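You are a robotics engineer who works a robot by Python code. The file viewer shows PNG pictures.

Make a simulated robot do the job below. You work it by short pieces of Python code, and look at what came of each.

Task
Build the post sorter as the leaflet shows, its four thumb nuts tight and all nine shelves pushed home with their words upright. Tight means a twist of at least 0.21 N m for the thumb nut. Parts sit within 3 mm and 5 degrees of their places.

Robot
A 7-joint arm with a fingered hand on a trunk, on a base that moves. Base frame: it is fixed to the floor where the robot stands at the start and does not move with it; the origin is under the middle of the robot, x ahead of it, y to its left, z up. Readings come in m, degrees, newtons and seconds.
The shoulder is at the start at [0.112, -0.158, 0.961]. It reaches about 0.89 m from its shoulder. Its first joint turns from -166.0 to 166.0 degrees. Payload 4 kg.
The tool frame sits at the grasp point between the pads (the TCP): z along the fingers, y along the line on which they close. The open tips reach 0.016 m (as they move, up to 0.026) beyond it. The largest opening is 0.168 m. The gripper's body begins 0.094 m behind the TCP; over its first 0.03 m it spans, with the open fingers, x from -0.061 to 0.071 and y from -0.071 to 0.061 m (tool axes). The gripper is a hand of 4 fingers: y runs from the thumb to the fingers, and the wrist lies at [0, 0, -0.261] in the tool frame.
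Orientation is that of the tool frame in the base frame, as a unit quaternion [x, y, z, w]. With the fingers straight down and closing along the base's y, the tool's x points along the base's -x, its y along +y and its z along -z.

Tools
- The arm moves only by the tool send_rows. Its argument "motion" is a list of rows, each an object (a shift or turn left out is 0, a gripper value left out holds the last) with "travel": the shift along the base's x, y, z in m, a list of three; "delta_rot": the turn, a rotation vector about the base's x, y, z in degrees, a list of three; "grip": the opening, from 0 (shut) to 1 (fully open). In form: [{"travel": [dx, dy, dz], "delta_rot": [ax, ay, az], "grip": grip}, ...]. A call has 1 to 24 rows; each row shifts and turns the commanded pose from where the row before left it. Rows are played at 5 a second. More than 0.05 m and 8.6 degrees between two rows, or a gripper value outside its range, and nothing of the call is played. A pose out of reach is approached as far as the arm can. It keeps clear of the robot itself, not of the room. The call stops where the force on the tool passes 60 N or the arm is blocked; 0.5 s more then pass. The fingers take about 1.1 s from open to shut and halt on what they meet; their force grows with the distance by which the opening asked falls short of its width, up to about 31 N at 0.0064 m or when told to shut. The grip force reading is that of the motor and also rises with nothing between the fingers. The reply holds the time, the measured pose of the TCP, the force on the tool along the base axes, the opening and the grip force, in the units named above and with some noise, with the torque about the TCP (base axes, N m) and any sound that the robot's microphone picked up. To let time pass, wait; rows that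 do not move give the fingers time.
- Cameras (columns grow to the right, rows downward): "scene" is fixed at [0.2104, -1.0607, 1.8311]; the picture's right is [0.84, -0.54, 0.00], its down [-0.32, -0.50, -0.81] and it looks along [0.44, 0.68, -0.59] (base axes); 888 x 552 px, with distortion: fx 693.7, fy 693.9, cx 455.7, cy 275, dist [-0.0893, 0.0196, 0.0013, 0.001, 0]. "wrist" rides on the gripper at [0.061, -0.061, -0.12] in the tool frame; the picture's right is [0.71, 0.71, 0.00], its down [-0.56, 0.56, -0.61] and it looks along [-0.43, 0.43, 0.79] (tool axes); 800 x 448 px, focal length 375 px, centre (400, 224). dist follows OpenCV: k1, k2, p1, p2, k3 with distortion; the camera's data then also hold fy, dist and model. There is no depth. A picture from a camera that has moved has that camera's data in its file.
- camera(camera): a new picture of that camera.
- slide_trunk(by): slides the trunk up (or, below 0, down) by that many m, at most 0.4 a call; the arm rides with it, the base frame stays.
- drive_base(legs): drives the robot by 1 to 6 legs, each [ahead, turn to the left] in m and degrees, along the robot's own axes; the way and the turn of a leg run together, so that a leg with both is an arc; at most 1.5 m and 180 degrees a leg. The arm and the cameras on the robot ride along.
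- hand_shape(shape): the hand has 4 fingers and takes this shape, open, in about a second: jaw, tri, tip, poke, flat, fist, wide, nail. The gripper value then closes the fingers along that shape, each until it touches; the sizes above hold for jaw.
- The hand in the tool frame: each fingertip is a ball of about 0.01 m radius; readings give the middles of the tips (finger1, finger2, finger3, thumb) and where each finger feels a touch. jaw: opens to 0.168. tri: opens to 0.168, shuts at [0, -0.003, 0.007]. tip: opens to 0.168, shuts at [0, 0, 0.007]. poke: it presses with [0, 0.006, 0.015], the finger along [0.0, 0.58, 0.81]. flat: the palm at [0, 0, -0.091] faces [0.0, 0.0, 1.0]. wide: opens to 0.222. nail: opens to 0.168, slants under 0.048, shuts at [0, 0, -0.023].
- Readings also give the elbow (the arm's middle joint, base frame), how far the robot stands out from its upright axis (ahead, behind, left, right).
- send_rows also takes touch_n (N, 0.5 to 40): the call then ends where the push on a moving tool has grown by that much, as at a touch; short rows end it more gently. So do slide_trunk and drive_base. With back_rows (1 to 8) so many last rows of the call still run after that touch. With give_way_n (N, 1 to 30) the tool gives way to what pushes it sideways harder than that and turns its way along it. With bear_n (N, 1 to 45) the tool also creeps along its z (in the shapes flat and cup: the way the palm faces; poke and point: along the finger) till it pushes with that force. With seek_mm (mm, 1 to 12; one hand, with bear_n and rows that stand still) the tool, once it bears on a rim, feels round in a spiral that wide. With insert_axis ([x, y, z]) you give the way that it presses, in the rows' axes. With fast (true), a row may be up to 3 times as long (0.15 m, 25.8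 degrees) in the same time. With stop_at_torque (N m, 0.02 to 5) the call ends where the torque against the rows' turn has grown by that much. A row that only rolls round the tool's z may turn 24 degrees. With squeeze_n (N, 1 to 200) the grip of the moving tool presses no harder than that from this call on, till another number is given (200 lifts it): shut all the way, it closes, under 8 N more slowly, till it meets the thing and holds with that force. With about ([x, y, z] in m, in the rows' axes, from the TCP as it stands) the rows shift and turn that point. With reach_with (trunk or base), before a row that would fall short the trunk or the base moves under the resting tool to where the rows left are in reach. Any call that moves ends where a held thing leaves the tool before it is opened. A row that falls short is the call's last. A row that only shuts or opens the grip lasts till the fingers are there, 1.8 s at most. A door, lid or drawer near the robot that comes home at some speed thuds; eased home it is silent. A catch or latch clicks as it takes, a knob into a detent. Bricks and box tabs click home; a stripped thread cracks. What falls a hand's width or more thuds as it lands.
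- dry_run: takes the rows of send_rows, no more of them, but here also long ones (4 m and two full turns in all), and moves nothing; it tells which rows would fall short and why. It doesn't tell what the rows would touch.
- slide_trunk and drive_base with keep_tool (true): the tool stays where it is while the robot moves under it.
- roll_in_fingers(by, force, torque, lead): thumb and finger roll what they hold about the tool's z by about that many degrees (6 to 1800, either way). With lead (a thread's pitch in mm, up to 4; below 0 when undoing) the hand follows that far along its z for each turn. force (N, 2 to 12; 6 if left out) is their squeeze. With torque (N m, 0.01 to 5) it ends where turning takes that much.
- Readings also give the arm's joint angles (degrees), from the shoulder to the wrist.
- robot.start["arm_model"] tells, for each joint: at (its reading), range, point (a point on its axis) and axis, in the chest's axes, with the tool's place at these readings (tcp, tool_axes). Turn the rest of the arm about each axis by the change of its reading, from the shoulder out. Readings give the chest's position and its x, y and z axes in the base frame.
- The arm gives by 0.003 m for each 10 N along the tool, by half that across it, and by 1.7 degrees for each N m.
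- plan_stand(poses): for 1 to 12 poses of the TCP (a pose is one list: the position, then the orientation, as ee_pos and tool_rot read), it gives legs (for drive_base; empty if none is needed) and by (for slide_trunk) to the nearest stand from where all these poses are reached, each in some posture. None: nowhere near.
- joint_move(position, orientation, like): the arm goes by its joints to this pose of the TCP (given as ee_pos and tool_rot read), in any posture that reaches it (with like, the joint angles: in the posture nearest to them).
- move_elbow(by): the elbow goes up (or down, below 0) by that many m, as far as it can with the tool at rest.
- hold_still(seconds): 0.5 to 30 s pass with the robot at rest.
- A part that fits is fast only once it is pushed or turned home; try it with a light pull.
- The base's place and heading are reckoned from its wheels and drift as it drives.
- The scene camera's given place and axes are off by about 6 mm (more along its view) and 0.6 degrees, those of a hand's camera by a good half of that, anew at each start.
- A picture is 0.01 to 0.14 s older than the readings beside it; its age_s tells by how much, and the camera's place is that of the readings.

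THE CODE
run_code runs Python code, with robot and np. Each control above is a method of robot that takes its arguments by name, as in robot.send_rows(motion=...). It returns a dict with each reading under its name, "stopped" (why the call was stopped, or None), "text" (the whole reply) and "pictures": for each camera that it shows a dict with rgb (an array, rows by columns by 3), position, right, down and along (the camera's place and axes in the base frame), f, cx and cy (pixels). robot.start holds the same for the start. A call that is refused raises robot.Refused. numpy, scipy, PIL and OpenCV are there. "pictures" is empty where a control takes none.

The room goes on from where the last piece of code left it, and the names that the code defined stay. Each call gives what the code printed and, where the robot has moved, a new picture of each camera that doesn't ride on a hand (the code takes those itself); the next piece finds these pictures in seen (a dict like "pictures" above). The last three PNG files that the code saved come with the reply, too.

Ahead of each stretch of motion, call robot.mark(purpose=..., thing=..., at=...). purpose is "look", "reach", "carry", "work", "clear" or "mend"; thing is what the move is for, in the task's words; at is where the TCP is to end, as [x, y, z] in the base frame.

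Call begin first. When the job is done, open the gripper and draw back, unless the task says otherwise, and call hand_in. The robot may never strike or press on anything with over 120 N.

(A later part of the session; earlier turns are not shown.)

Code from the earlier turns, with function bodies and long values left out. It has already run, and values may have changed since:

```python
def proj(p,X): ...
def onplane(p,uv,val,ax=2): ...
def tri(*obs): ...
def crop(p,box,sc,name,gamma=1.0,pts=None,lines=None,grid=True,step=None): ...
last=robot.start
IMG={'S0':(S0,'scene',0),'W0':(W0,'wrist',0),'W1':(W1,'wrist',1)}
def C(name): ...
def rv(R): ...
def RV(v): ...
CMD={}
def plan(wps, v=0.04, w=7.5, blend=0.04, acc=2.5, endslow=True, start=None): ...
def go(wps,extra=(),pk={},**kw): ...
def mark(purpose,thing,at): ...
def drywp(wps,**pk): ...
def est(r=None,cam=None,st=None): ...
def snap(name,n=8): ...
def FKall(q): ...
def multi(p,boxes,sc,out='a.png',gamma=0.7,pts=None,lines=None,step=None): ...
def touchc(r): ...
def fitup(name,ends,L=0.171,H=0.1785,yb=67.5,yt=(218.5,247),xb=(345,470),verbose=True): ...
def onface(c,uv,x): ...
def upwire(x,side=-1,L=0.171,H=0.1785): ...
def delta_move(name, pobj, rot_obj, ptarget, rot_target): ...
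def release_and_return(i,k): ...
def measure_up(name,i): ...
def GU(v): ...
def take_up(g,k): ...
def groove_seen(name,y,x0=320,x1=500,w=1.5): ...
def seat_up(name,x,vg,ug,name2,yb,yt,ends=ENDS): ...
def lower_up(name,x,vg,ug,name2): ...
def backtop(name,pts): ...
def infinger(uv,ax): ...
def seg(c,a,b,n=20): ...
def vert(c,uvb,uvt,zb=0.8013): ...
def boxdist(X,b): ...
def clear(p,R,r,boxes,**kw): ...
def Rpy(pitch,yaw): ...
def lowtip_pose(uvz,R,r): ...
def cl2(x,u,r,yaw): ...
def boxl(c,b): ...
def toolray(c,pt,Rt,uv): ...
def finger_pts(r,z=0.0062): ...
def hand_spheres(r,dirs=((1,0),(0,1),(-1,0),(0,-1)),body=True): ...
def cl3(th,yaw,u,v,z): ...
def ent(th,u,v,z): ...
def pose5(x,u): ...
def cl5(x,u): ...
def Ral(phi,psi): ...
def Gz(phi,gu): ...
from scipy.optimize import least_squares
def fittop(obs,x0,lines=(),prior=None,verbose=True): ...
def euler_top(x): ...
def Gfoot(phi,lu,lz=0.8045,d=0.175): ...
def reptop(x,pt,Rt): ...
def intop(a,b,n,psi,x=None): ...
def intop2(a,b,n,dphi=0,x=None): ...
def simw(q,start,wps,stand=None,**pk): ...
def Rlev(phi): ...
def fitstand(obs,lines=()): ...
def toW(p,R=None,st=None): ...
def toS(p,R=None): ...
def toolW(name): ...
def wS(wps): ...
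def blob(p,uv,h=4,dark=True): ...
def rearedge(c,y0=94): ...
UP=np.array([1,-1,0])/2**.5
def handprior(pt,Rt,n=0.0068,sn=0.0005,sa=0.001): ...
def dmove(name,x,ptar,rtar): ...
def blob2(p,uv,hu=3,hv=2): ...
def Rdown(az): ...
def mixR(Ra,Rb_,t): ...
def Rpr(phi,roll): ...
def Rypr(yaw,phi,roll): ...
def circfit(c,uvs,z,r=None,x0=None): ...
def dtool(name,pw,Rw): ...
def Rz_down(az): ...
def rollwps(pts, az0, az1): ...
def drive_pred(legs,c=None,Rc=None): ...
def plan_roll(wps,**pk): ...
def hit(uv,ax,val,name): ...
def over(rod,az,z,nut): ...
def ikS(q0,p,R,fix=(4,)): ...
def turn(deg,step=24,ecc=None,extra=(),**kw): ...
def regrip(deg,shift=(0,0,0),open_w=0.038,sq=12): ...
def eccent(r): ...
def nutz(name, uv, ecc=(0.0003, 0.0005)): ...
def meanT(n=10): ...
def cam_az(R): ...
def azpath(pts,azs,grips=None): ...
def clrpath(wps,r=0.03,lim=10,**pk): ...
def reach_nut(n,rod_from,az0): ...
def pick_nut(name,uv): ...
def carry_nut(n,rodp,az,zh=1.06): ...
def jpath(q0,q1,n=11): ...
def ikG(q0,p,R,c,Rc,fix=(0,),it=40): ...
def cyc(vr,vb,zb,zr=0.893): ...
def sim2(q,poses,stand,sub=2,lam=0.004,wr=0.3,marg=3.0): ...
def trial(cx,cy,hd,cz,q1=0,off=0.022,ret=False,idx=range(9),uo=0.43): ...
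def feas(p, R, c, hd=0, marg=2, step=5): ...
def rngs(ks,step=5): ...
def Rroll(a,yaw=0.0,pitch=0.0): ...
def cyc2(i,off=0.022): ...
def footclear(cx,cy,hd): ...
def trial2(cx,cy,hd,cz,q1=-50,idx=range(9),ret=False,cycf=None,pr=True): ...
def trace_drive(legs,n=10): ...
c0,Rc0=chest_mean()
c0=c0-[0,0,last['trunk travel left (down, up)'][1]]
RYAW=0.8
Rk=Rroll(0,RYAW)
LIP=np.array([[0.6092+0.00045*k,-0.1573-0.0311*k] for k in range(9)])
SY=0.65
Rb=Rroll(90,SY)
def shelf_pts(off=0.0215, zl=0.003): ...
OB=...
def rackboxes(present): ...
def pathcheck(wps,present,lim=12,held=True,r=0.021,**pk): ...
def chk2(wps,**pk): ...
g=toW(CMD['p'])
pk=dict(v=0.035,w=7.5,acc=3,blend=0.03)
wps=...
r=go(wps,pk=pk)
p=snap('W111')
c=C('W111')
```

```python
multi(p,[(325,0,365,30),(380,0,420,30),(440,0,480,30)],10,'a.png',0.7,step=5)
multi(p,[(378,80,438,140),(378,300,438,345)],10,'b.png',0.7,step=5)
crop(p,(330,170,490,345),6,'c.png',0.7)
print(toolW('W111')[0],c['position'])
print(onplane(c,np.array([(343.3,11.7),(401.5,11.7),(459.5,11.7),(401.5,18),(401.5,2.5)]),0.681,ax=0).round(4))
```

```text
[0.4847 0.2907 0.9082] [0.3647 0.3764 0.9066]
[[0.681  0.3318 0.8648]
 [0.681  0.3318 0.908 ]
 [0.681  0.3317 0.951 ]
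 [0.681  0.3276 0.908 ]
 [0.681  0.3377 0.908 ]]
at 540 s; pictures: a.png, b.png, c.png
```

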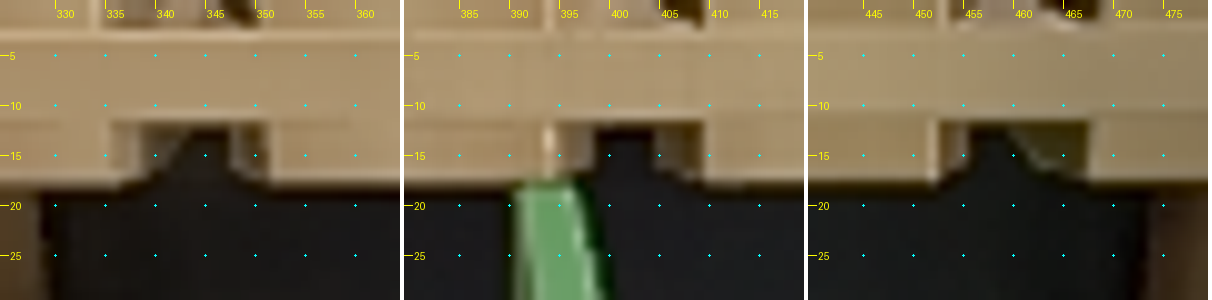

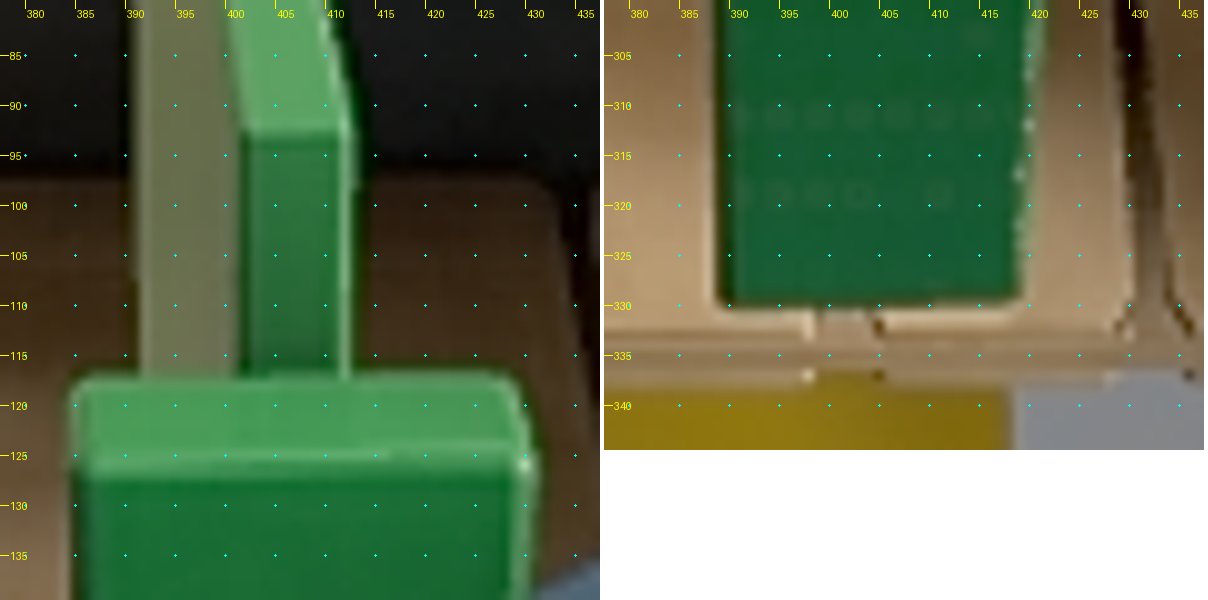

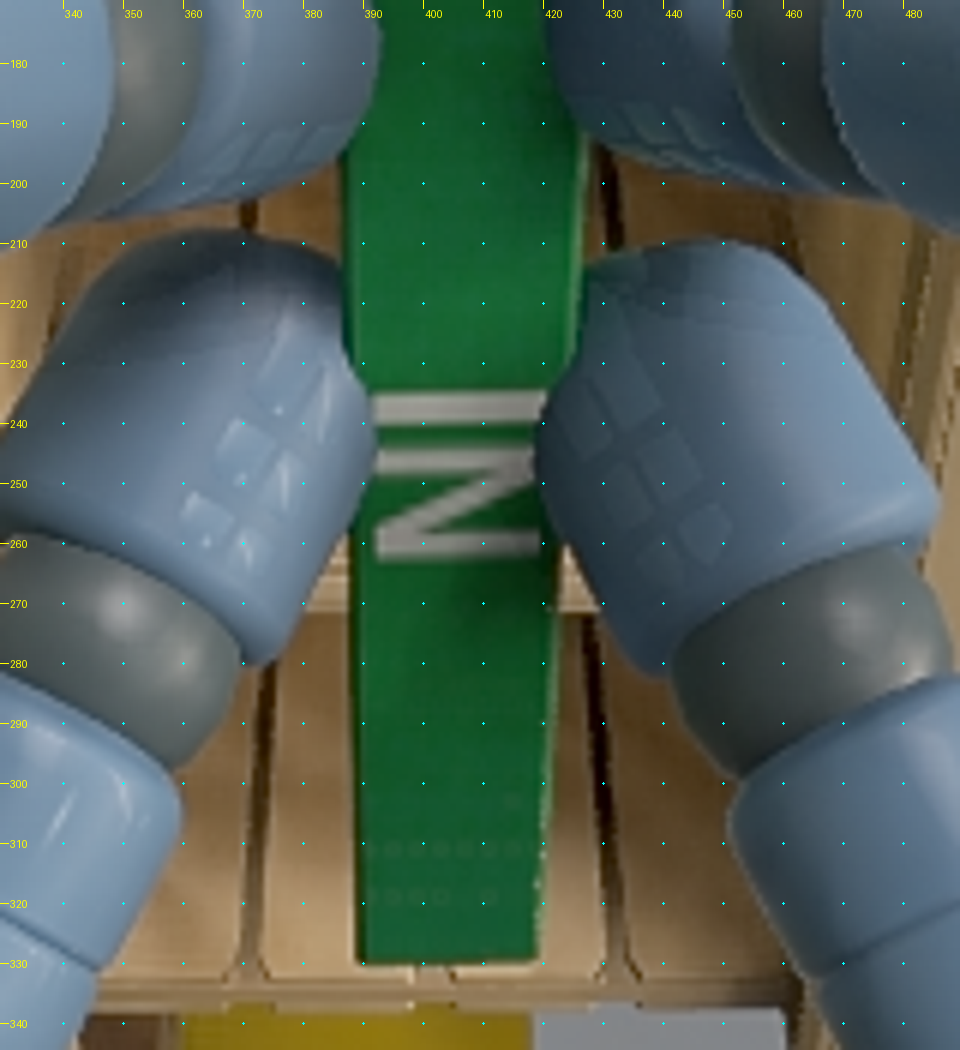

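```python
print('tip in rack',onplane(C('W109'),(401.7,11.8),0.936),onplane(C('W109'),(407,92.2),0.936),onplane(C('W109'),(406.7,126.3),0.9273))
SD=np.cross([0,0,1.0],UP);print(UP,SD,Rb@SD,Rb@UP)
MS=np.c_[[0,0,1.0],UP,SD]   # shelf axes a,b,n in tool frame
LT=0.1665;LL=0.176;HW=0.0633;LH=0.054;LD=0.0085;LN=0.0077
def camT(name):
    c=C(name);pw,Rw=toolW(name);q=dict(c);q['position']=Rw.T@(c['position']-pw)
    for k in('right','down','along'): q[k]=Rw.T@c[k]
    return q
def spt(x,m): return x[:3]@MS.T+(MS@RV(x[3:])@np.array(m,float).T).T
def fitshelf(name,tip,pf,ltop,lbot=None,rear=None,x0=None,verbose=True):
    ct=camT(name)
    def res(x):
        e=list(proj(ct,spt(x,(LT,HW,0)))-tip)+list(proj(ct,spt(x,(LD,HW,0)))-pf)
        e+=list(proj(ct,spt(x,(0,LH,0)))-np.mean(ltop,0))
        w=proj(ct,spt(x,(0,LH,LN)))-proj(ct,spt(x,(0,LH,-LN)));e+=[0.5*(abs(w[0])-abs(ltop[1][0]-ltop[0][0]))]
        if lbot is not None: e+=list(proj(ct,spt(x,(0,-LH,0)))-lbot)
        if rear is not None:
            for (uv,sg) in rear:
                A=proj(ct,spt(x,(LL,0.05,sg*0.002)));Bq=proj(ct,spt(x,(LL,-0.05,sg*0.002)));e+=[A[0]+(Bq[0]-A[0])*(uv[1]-A[1])/(Bq[1]-A[1])-uv[0]]
        e+=[(x[0]-0.003)/0.003,(x[1]+0.0215)/0.003]
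        return np.array(e)
    o=least_squares(res,[0.003,-0.0215,0,0,0,0],x_scale=[0.001]*3+[0.3]*3)
    if verbose: print('shelf in tool (a,b,n) mm',(o.x[:3]*1000).round(1),'rot',o.x[3:].round(2),'res',o.fun.round(1))
    return o.x
xs=fitshelf('W111',(394,17.8),(406.9,92.7),[(384.7,127),(431,126)],(404,330),[((390.4,40),-1),((391.3,114),-1)])
def shelfW(x,pw,Rw): return pw+Rw@(MS@x[:3]),Rw@MS@RV(x[3:])
ps,Rs=shelfW(xs,*toolW('W111'));print(ps.round(4),rv(Rs).round(2))
for m in [(LL,HW,0),(LL,-HW,0),(LD,HW,0),(LD,-HW,0)]: print((ps+Rs@m).round(4))
```

```text
tip in rack [ 0.785  -0.1561  0.936 ] [ 0.6178 -0.1589  0.936 ] [ 0.6093 -0.1588  0.9273]
[ 0.7071 -0.7071  0.    ] [ 0.7071  0.7071 -0.    ] [ 0. -0.  1.] [-0.0113  0.9999  0.    ]
shelf in tool (a,b,n) mm [ -0.7 -19.7   0.8] rot [ 0.41  2.29 -1.2 ] res [-0.3  0.3  0.  -0.9  0.   1.1 -0.4 -0.  -0.5  0.3 -0.  -1.2  0.6]
[0.4842 0.271  0.9089] [ 0.43  2.35 -0.76]
[0.6609 0.332  0.9022]
[0.6592 0.2054 0.9013]
[0.4935 0.3342 0.909 ]
[0.4918 0.2076 0.9081]
at 540 s; pictures: none, as the robot has not moved
```

```python
LT=0.170;LL=0.177
xs=fitshelf('W111',(394,17.8),(406.9,92.7),[(384.7,127),(431,126)],(404,330),[((390.4,40),-1),((391.3,114),-1)])
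RS=RV([0,0,SY]);DIR=RS[:,0]
def tool_for(x,org,Rs=RS):
    Rw=Rs@RV(x[3:]).T@MS.T;return np.array(org)-Rw@(MS@x[:3]),Rw
mouth=np.array([0.681,0.2677,0.908])
def org(depth,m=None): return (mouth if m is None else m)+DIR*(depth-LL)
pw,Rw=tool_for(xs,org(-0.006));pn,Rn=dtool('W111',pw,Rw);print(pw,rv(Rw@Rb.T))
mark('carry','green IN shelf',pn)
r=go([(pn,Rn)],pk=dict(v=0.008,w=1.5,acc=1.0))
p=snap('W112');c=C('W112');crop(p,(320,0,500,150),6,'b.png',0.7)
ps,Rs=shelfW(xs,*toolW('W112'));print(ps.round(4),rv(Rs).round(2))
```

```text
shelf in tool (a,b,n) mm [ -0.5 -19.8   0.8] rot [ 0.42  2.28 -1.34] res [-0.3  0.3  0.  -0.9  0.   1.  -0.5 -0.  -0.5  0.3  0.  -1.2  0.6]
[0.4979 0.2854 0.9071] [-0.3983 -2.2834  1.3383]
t 541.6 stop None uvz [0.5114 0.2874 0.9083] F [ 0.1 -0.  -1.3] T [ 0.03  0.06 -0.02] w 0.0268 gf 25.3 q [-42.2, 42.2, 22.9, 92.9, 52.6, -18.7, 64.8] chest z 0.7499
   est [0.5115 0.2865 0.9087] est-cmd mm [-0.1  0.5 -0.2] deg [0.04 0.07 0.1 ]
   >> ['touch: [[0.0167, -0.004, 0.0053], [-0.0044, 0.0164, 0.0054], [-0.0151, 0.0044, 0.0048], [0.0038, -0.0142, 0.0051]]', "joints allow a turn about the tool's z of: [110.0, -240.0]"]
[0.4972 0.2654 0.9097] [0.   0.06 0.97]
at 542 s; pictures: scene, b.png
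```

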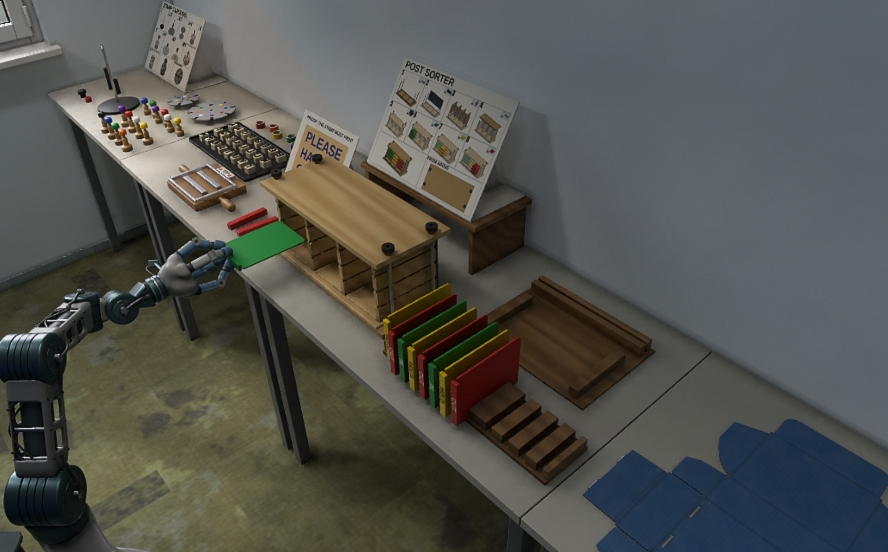

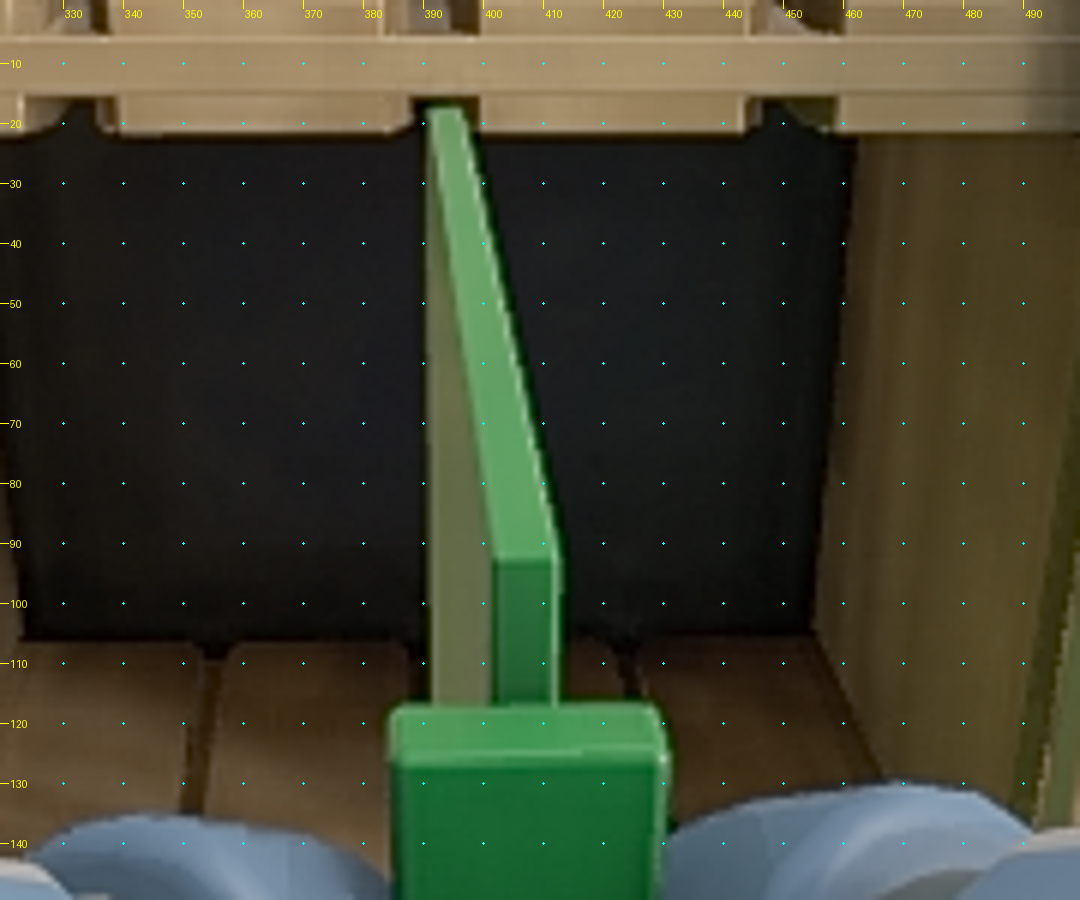

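```python
print(onplane(c,np.array([(391.4,15.2),(451,15.2)]),0.681,ax=0).round(4))
wps=[]
for dep in (0.004,0.06):
    pw,Rw=tool_for(xs,org(dep)+[0,0,0.0003]);wps.append(dtool('W112',pw,Rw))
print(wps[0][0]-CMD['p'],rv(wps[0][1]@CMD['R'].T))
r=go(wps,pk=dict(v=0.01,w=1.5,acc=1.0,blend=0.002),touch_n=5)
p=snap('W113');c=C('W113');crop(p,(320,0,500,150),6,'b.png',0.7)
ps,Rs=shelfW(xs,*toolW('W113'));print(ps.round(4),rv(Rs).round(2))
```

```text
[[0.681  0.3315 0.9083]
 [0.681  0.3316 0.9514]]
[ 0.0109  0.0002 -0.0014] [-0.0036 -0.0614 -0.3186]
t 544.8 stop None uvz [0.5767 0.288  0.9073] F [ 0.1  0.2 -1.2] T [ 0.02  0.11 -0.01] w 0.0267 gf 24.8 q [-33.6, 38.6, 28.8, 83.2, 46.6, -17.8, 60.4] chest z 0.7499
   est [0.577  0.287  0.9078] est-cmd mm [-1.6  0.8  0.2] deg [0.03 0.22 0.45]
   >> ['touch: [[0.0164, -0.0041, 0.0048], [-0.0042, 0.0155, 0.005], [-0.0153, 0.0042, 0.005], [0.004, -0.0137, 0.0045]]', "joints allow a turn about the tool's z of: [120.0, -240.0]"]
[0.5629 0.2667 0.9086] [-0.02  0.15  1.01]
at 545 s; pictures: scene, b.png
```

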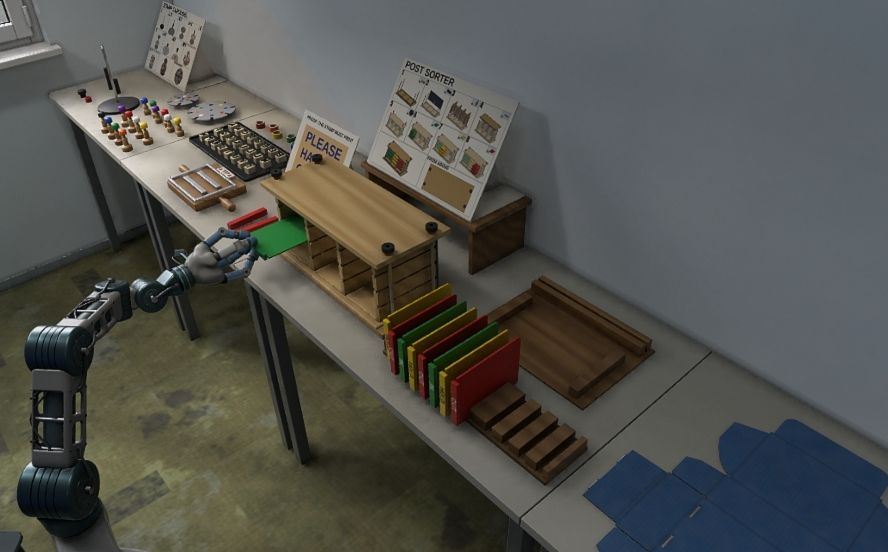

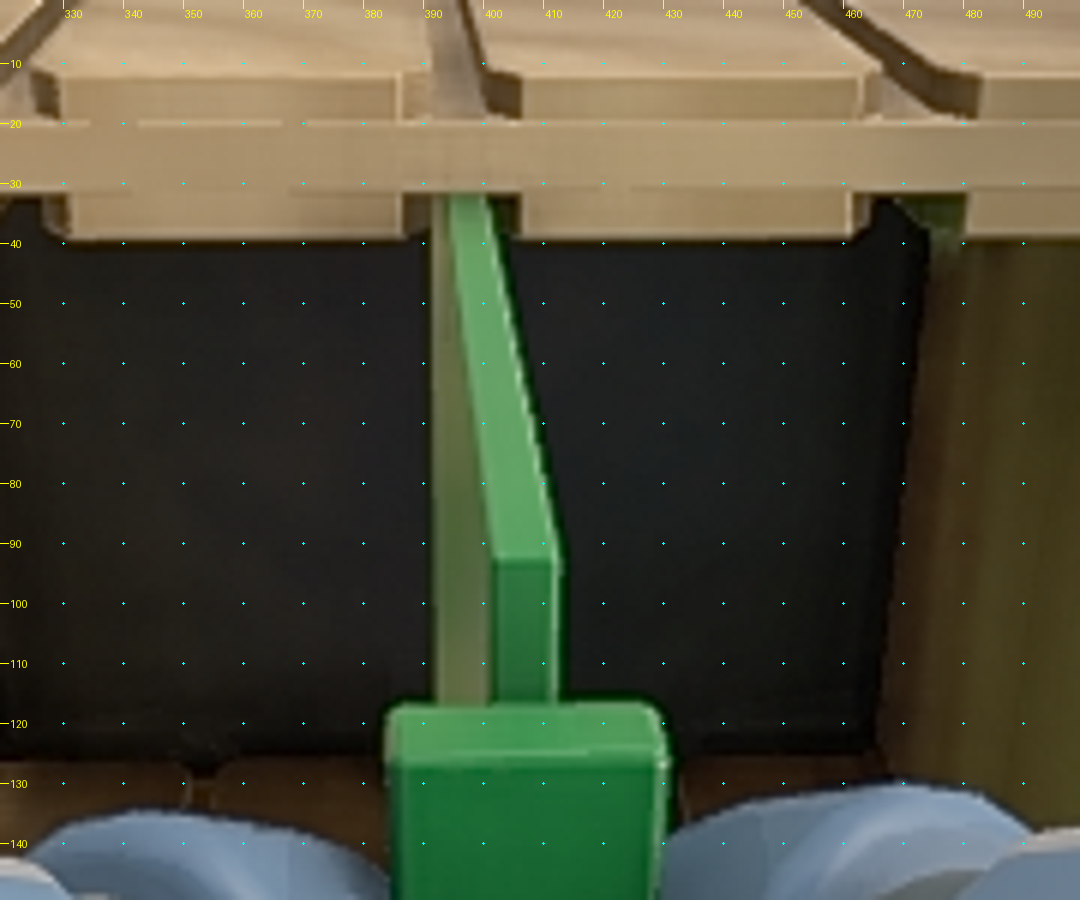

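```python
pe=CMD['p']+toS(DIR)-toS(np.zeros(3));d=toS(DIR)-toS(np.zeros(3))
mark('work','green IN shelf',CMD['p']+d*0.111)
r=go([(CMD['p']+d*0.118+[0,0,-0.0003],None)],pk=dict(v=0.008,acc=1.0),touch_n=6)
print(r['text'])
p=snap('W114');c=C('W114');crop(p,(0,0,800,448),1.5,'a.png',0.7);crop(p,(320,40,500,190),6,'b.png',0.7)
ps,Rs=shelfW(xs,*toolW('W114'));print(ps.round(4),rv(Rs).round(2),'depth',(ps-mouth)@DIR+LL)
```

```text
t 550.0 stop stopped in row 16: the force on the tool changed by as much as was asked; the commanded pose now lies on the row's line, as far along as the tool got uvz [0.6868 0.2867 0.9068] F [-0.8  2.5 -0.6] T [ 0.01  0.15 -0.04] w 0.0268 gf 24.8 q [-17.7, 27.9, 43.2, 58.8, 39.9, -11.7, 52.3] chest z 0.7499
   est [0.6865 0.2869 0.9067] est-cmd mm [ 0.   0.9 -0.6] deg [ 0.13 -0.02  0.07]
   >> ['touch: [[0.0173, -0.0041, 0.0044], [-0.004, 0.0156, 0.0054], [-0.015, 0.0042, 0.0057], [0.0034, -0.0135, 0.0047]]', "joints allow a turn about the tool's z of: [120.0, -220.0]"]
clock: 550.0
ee_pos: [0.6301, 0.3961, 0.9068]
tool_rot: [0.611, 0.325, 0.689, 0.215]
contact_force: [-1.2, 2.3, -0.6]
torque: [-0.02, 0.15, -0.04]
gripper_width: 0.0268
grip_force: 24.8
shape: jaw
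fingertips: [[0.0216, -0.0004, 0.005], [-0.0002, 0.0217, 0.005], [-0.019, 0.0011, 0.0055], [-0.0004, -0.019, 0.0053]]
touch: [[0.0173, -0.0041, 0.0044], [-0.004, 0.0156, 0.0054], [-0.015, 0.0042, 0.0057], [0.0034, -0.0135, 0.0047]]
joint angles: [-17.7, 27.9, 43.2, 58.8, 39.9, -11.7, 52.3]
elbow: [0.1625, 0.1728, 0.916]
joints allow a turn about the tool's z of: [120.0, -220.0]
trunk travel left (down, up): [-0.234, 0.356]
robot x, y, heading: [-0.0373, -0.1964, 59.8]
stands out: [0.878, 0.257, 0.267, 0.307]
chest position: [-0.0376, -0.198, 0.7499]
chest axes: [[0.502, 0.8649, -0.0003], [-0.8649, 0.502, -0.0002], [-0.0001, 0.0004, 1.0]]
stopped in row 16: the force on the tool changed by as much as was asked; the commanded pose now lies on the row's line, as far along as the tool got
[0.6722 0.268  0.9076] [ 0.06 -0.11  0.57] depth 0.16822979742231925
at 550 s; pictures: scene, a.png, b.png
```

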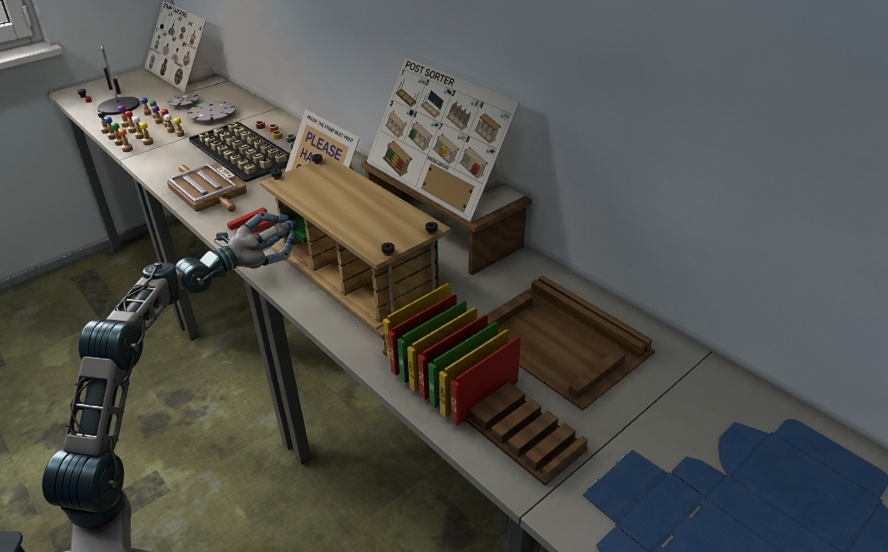

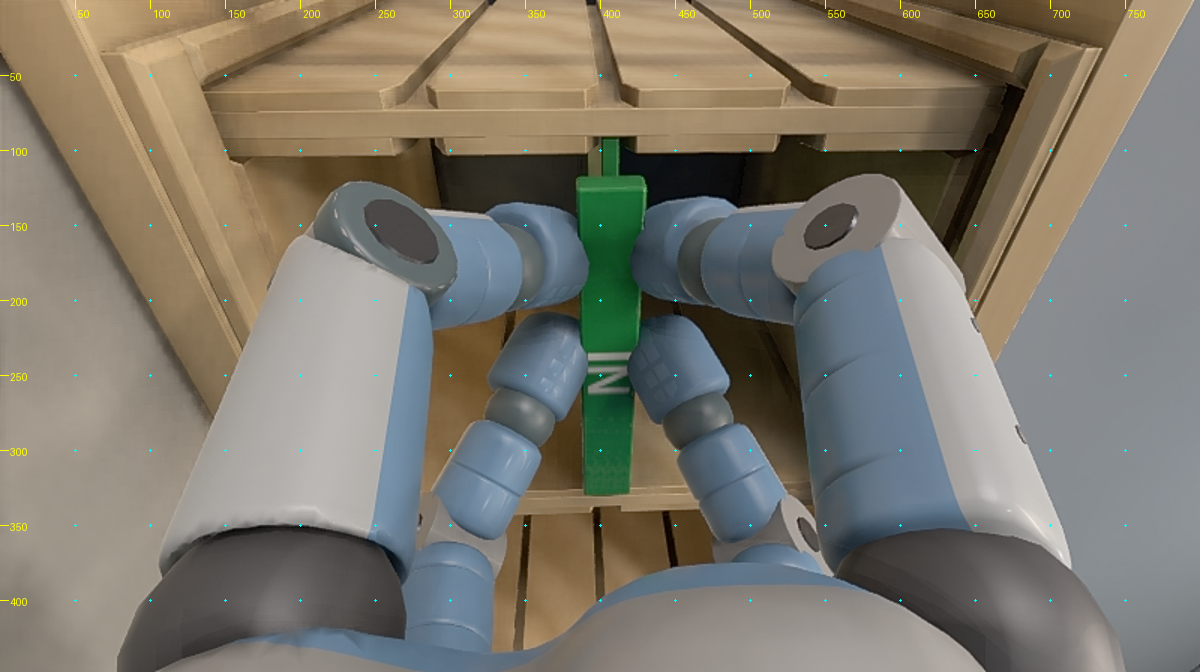

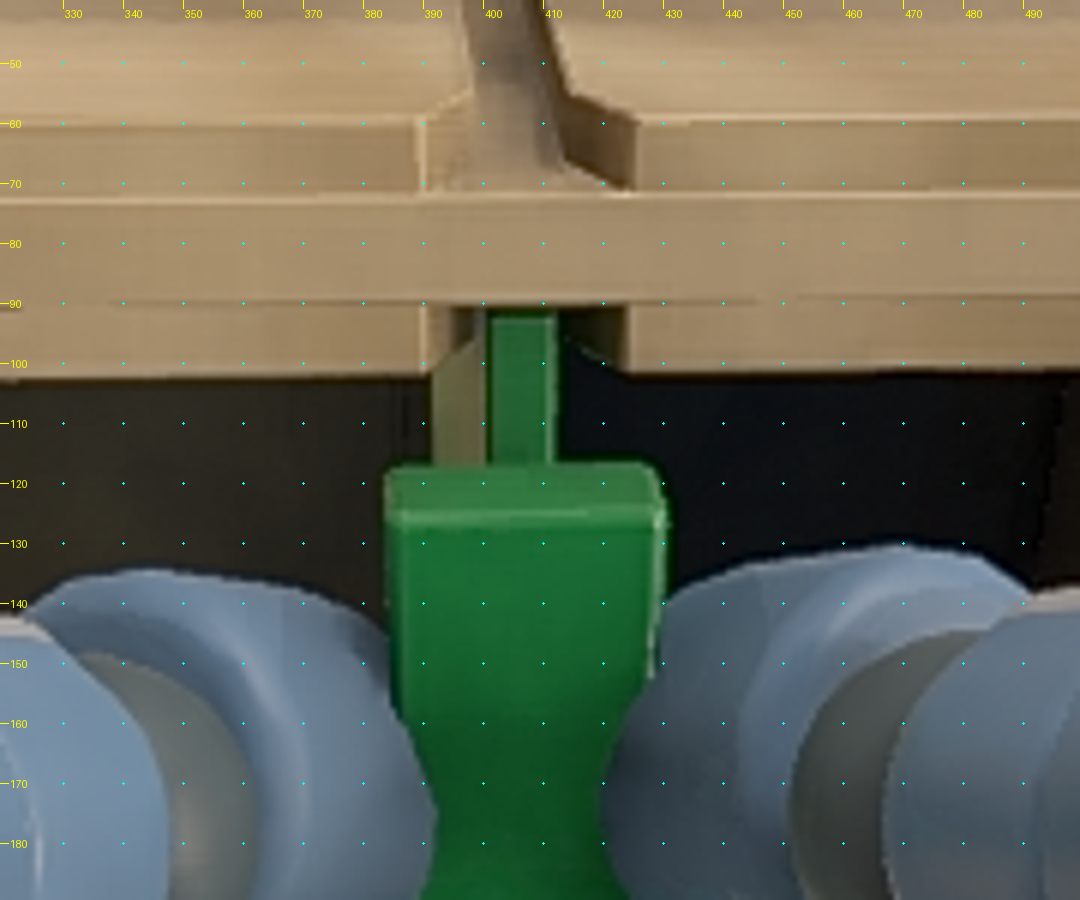

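```python
p_before=est()[0]
r=go([(CMD['p']+d*0.003,None)],extra=[{},{}],pk=dict(v=0.001,acc=0.5))
print('moved',(est()[0]-p_before)@d)
p=snap('W115');c=C('W115');crop(p,(320,40,500,190),6,'b.png',0.7)
```

```text
t 551.8 stop None uvz [0.6877 0.2873 0.9069] F [-7.9  0.8 -2.7] T [0.04 0.13 0.03] w 0.0264 gf 25.5 q [-17.5, 27.7, 43.3, 58.5, 39.9, -11.4, 52.1] chest z 0.7499
   est [0.6874 0.2871 0.9067] est-cmd mm [-2.1  1.1 -0.6] deg [0.1  0.12 0.02]
   >> ['mean force: [-7.7, -1.03, -3.51]', 'touch: [[0.0166, -0.0038, 0.0048], [-0.0039, 0.016, 0.0049], [-0.0141, 0.0032, 0.0049], [0.0039, -0.0141, 0.0052]]', "joints allow a turn about the tool's z of: [120.0, -220.0]"]
moved 0.0008611972662923072
at 552 s; pictures: scene, b.png
```

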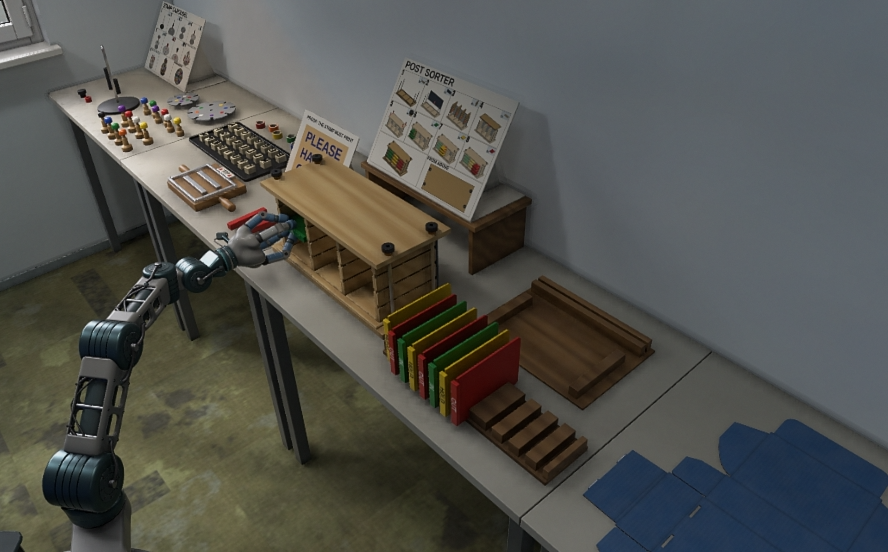

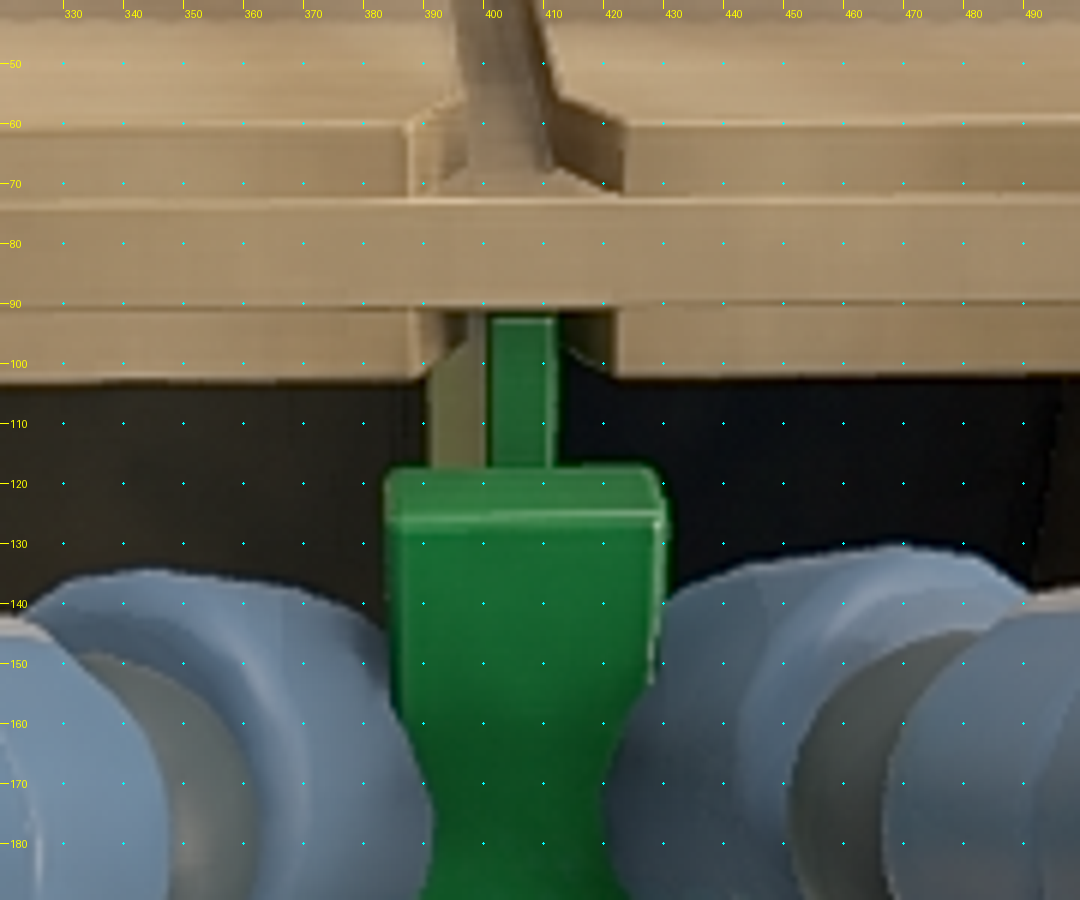

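```python
print(tri((C('W111'),(367.3,96.8)),(C('W112'),(355,105.8)),(C('W113'),(353,125.8))))
for k,uv in (('W111',(380,96.8)),('W112',(370,105.8)),('W113',(370,125.6))): print(onplane(C(k),uv,0.2677-0.060+0.0019,ax=1).round(4))
# upright front face in this close view: depth from groove pitch
crop(p,(240,40,580,130),3.5,'a.png',0.7)
crop(p,(340,300,480,370),8,'b.png',0.7)
print(tri((C('W111'),(401.5,11.7)),(C('W113'),(396.5,31.3)),(C('W114'),(407,90))))
print('lip',shelfW(xs,*toolW('W114'))[0],'plate corner',onplane(C('W114'),(406.5,92.3),0.3310,ax=1))
```

```text
(array([0.8559, 0.2091, 0.8642]), [array([0.2, 0. ]), array([-0.1, -0. ]), array([-0.,  0.])])
[0.8543 0.2096 0.8807]
[0.8536 0.2096 0.8837]
[0.8547 0.2096 0.8837]
(array([0.6797, 0.3322, 0.908 ]), [array([ 0.1, -0.3]), array([-0.8,  0.6]), array([ 1.1, -0.2])])
lip [0.6722 0.268  0.9076] plate corner [0.6808 0.331  0.9076]
at 552 s; pictures: a.png, b.png
```

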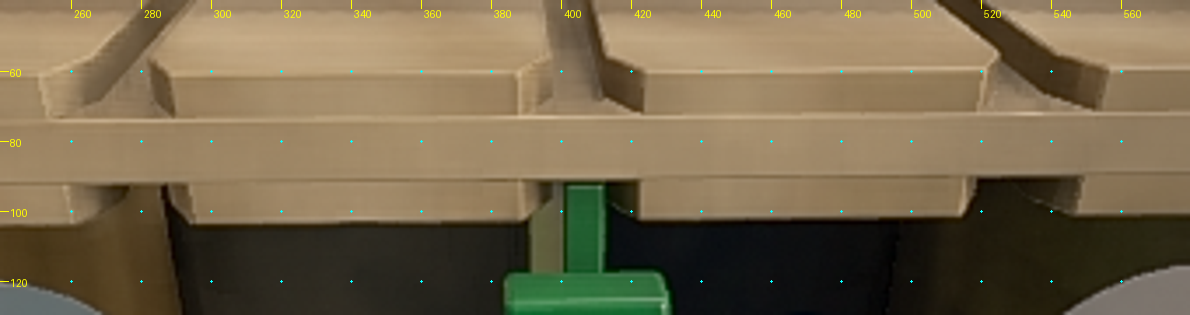

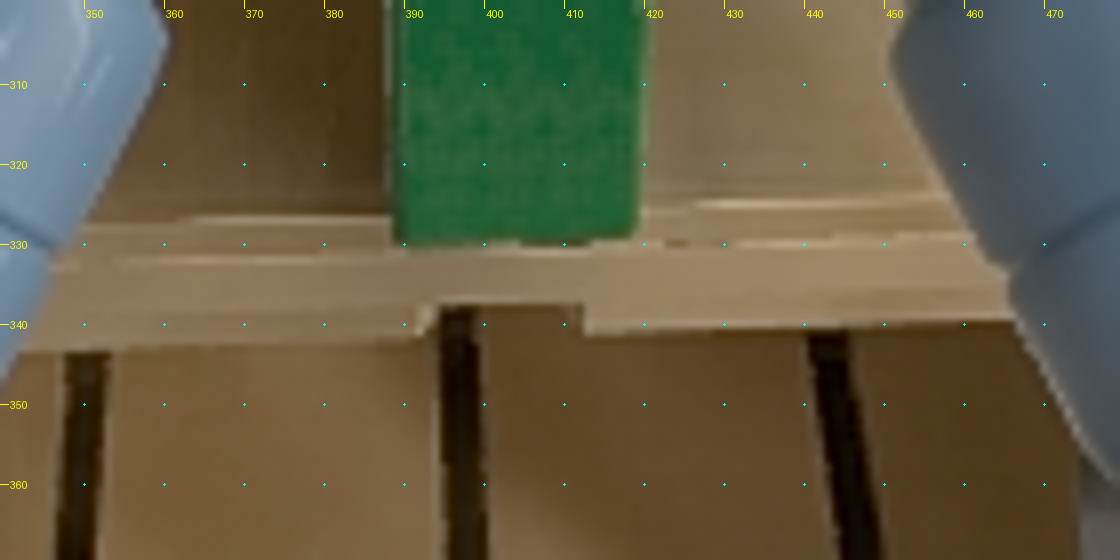

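```python
multi(IMG['W2'][0],[(385,165,445,225),(505,60,565,130)],9,'a.png',0.7)
multi(IMG['W36'][0],[(400,265,440,345)],12,'b.png',0.7,step=5)
multi(IMG['W71'][0],[(395,0,455,80)],11,'c.png',0.7)
```

```text
at 552 s; pictures: a.png, b.png, c.png
```

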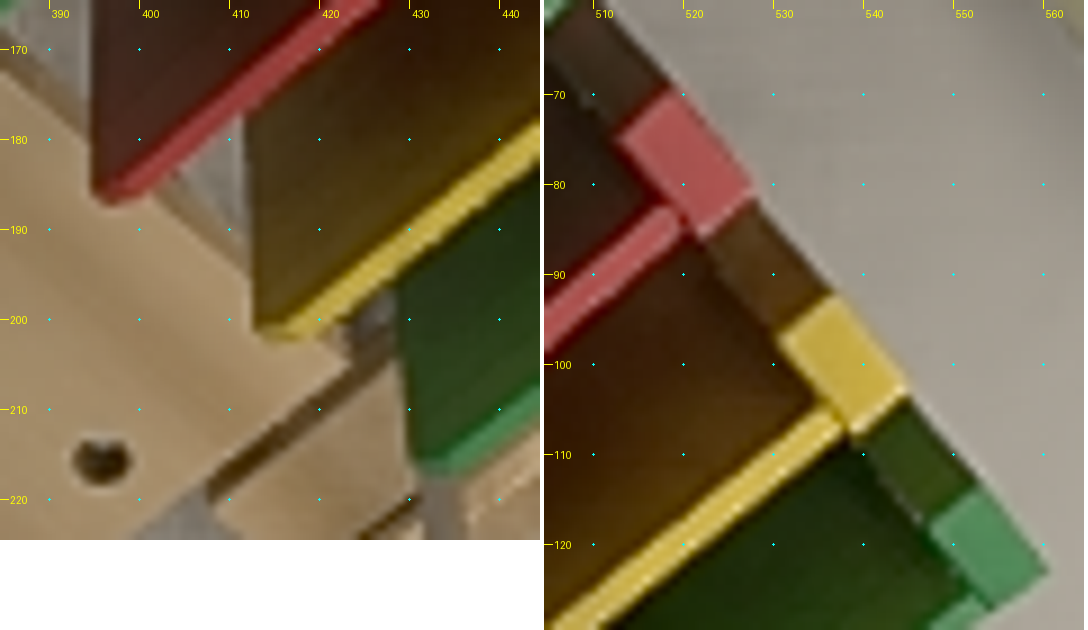

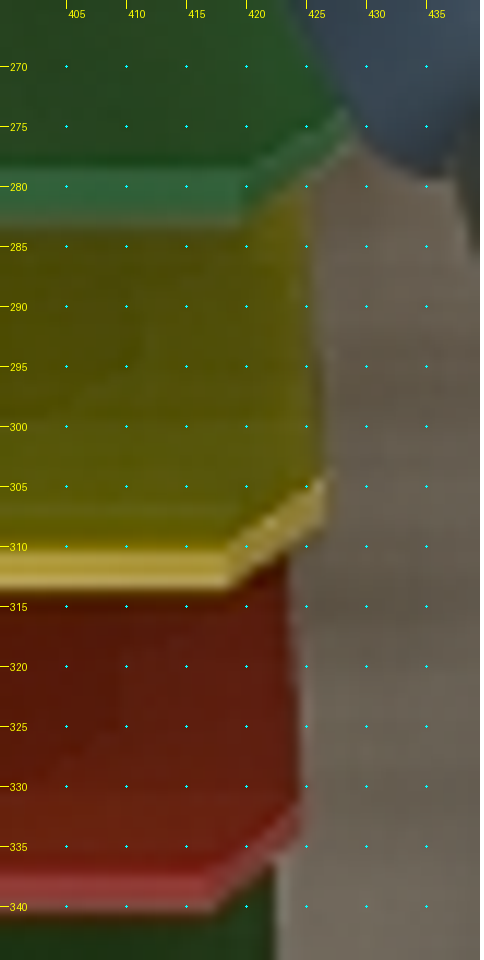

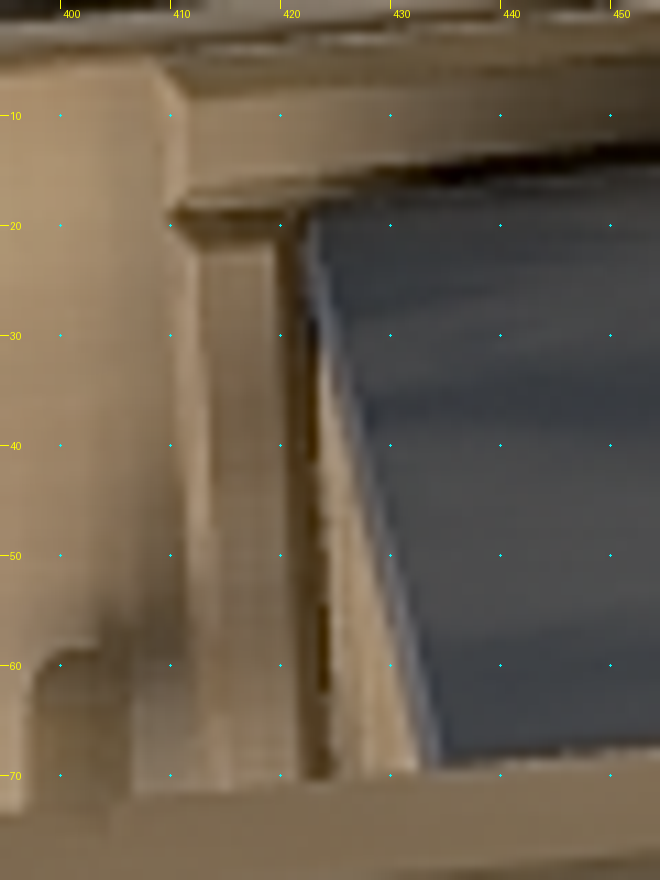

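```python
c2=C('W2')
print('Y2 lip front',onplane(c2,(540.7,97.3),0.9273).round(4),'plate front',onplane(c2,(536.5,106),0.936).round(4),'chamfer start',onplane(c2,(417.7,200.7),0.936).round(4),'end',onplane(c2,(413.3,201.3),0.930).round(4))
c36=C('W36');a=onplane(c36,(418.3,311.8),0.936);print('W36 chamfer start',a.round(4),'end',onplane(c36,(426.5,306.3),a[1],ax=1).round(4))
multi(IMG['W89'][0],[(340,85,385,135)],14,'a.png',0.7,step=5)
multi(IMG['W86'][0],[(350,65,400,125)],14,'b.png',0.7,step=5)
```

```text
Y2 lip front [ 0.6094 -0.1863  0.9273] plate front [ 0.6173 -0.1861  0.936 ] chamfer start [ 0.7804 -0.185   0.936 ] end [ 0.7874 -0.1849  0.93  ]
W36 chamfer start [ 0.7802 -0.1879  0.936 ] end [ 0.7862 -0.1879  0.9311]
at 552 s; pictures: a.png, b.png
```

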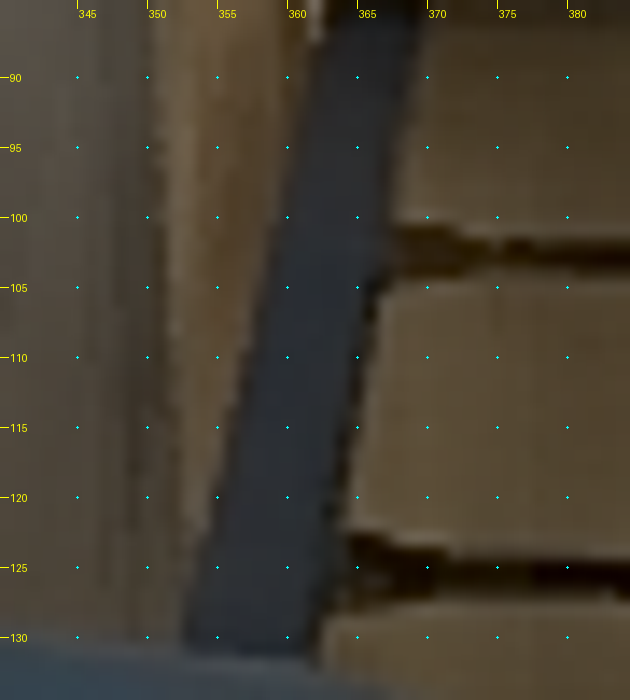

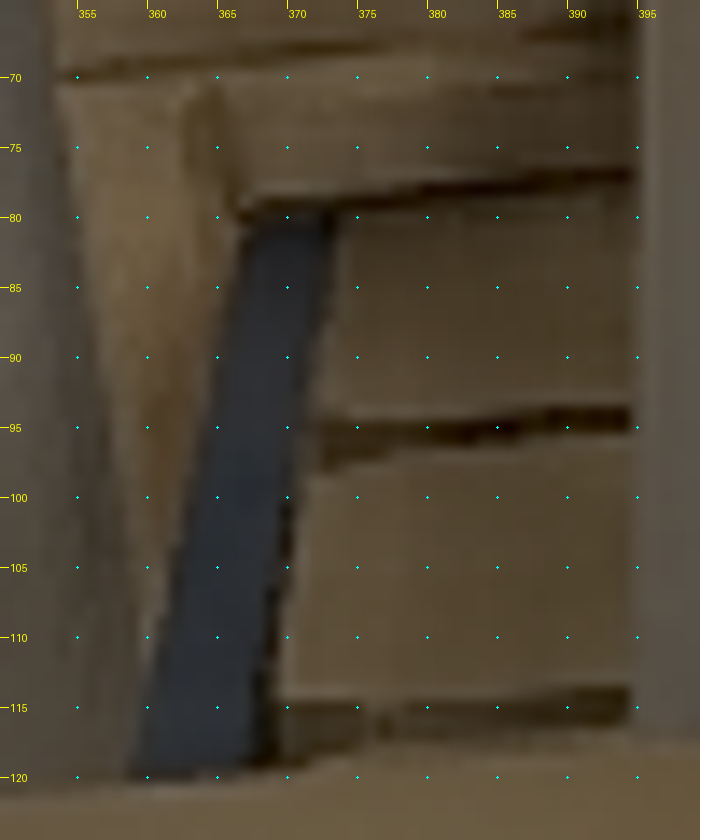

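```python
for vv in (-0.0745,):
    print('rear of upright / back face',onplane(C('W89'),np.array([(364.3,120),(367.8,97),(363,120)]),vv+0.001,ax=1).round(4))
    print('back rear face',onplane(C('W89'),np.array([(354.5,120)]),vv+0.001,ax=1).round(4))
    print('front',onplane(C('W79'),np.array([(440.6,104),(443.5,118),(446,128)]),vv-0.001,ax=1).round(4))
crop(IMG['W79'][0],(425,85,465,135),16,'a.png',0.7,step=5)
```

```text
rear of upright / back face [[ 0.8557 -0.0735  0.9047]
 [ 0.856  -0.0735  0.8597]
 [ 0.8565 -0.0735  0.9047]]
back rear face [[ 0.8623 -0.0735  0.9052]]
front [[ 0.6871 -0.0755  0.8796]
 [ 0.6873 -0.0755  0.9057]
 [ 0.6871 -0.0755  0.9222]]
at 552 s; pictures: a.png
```

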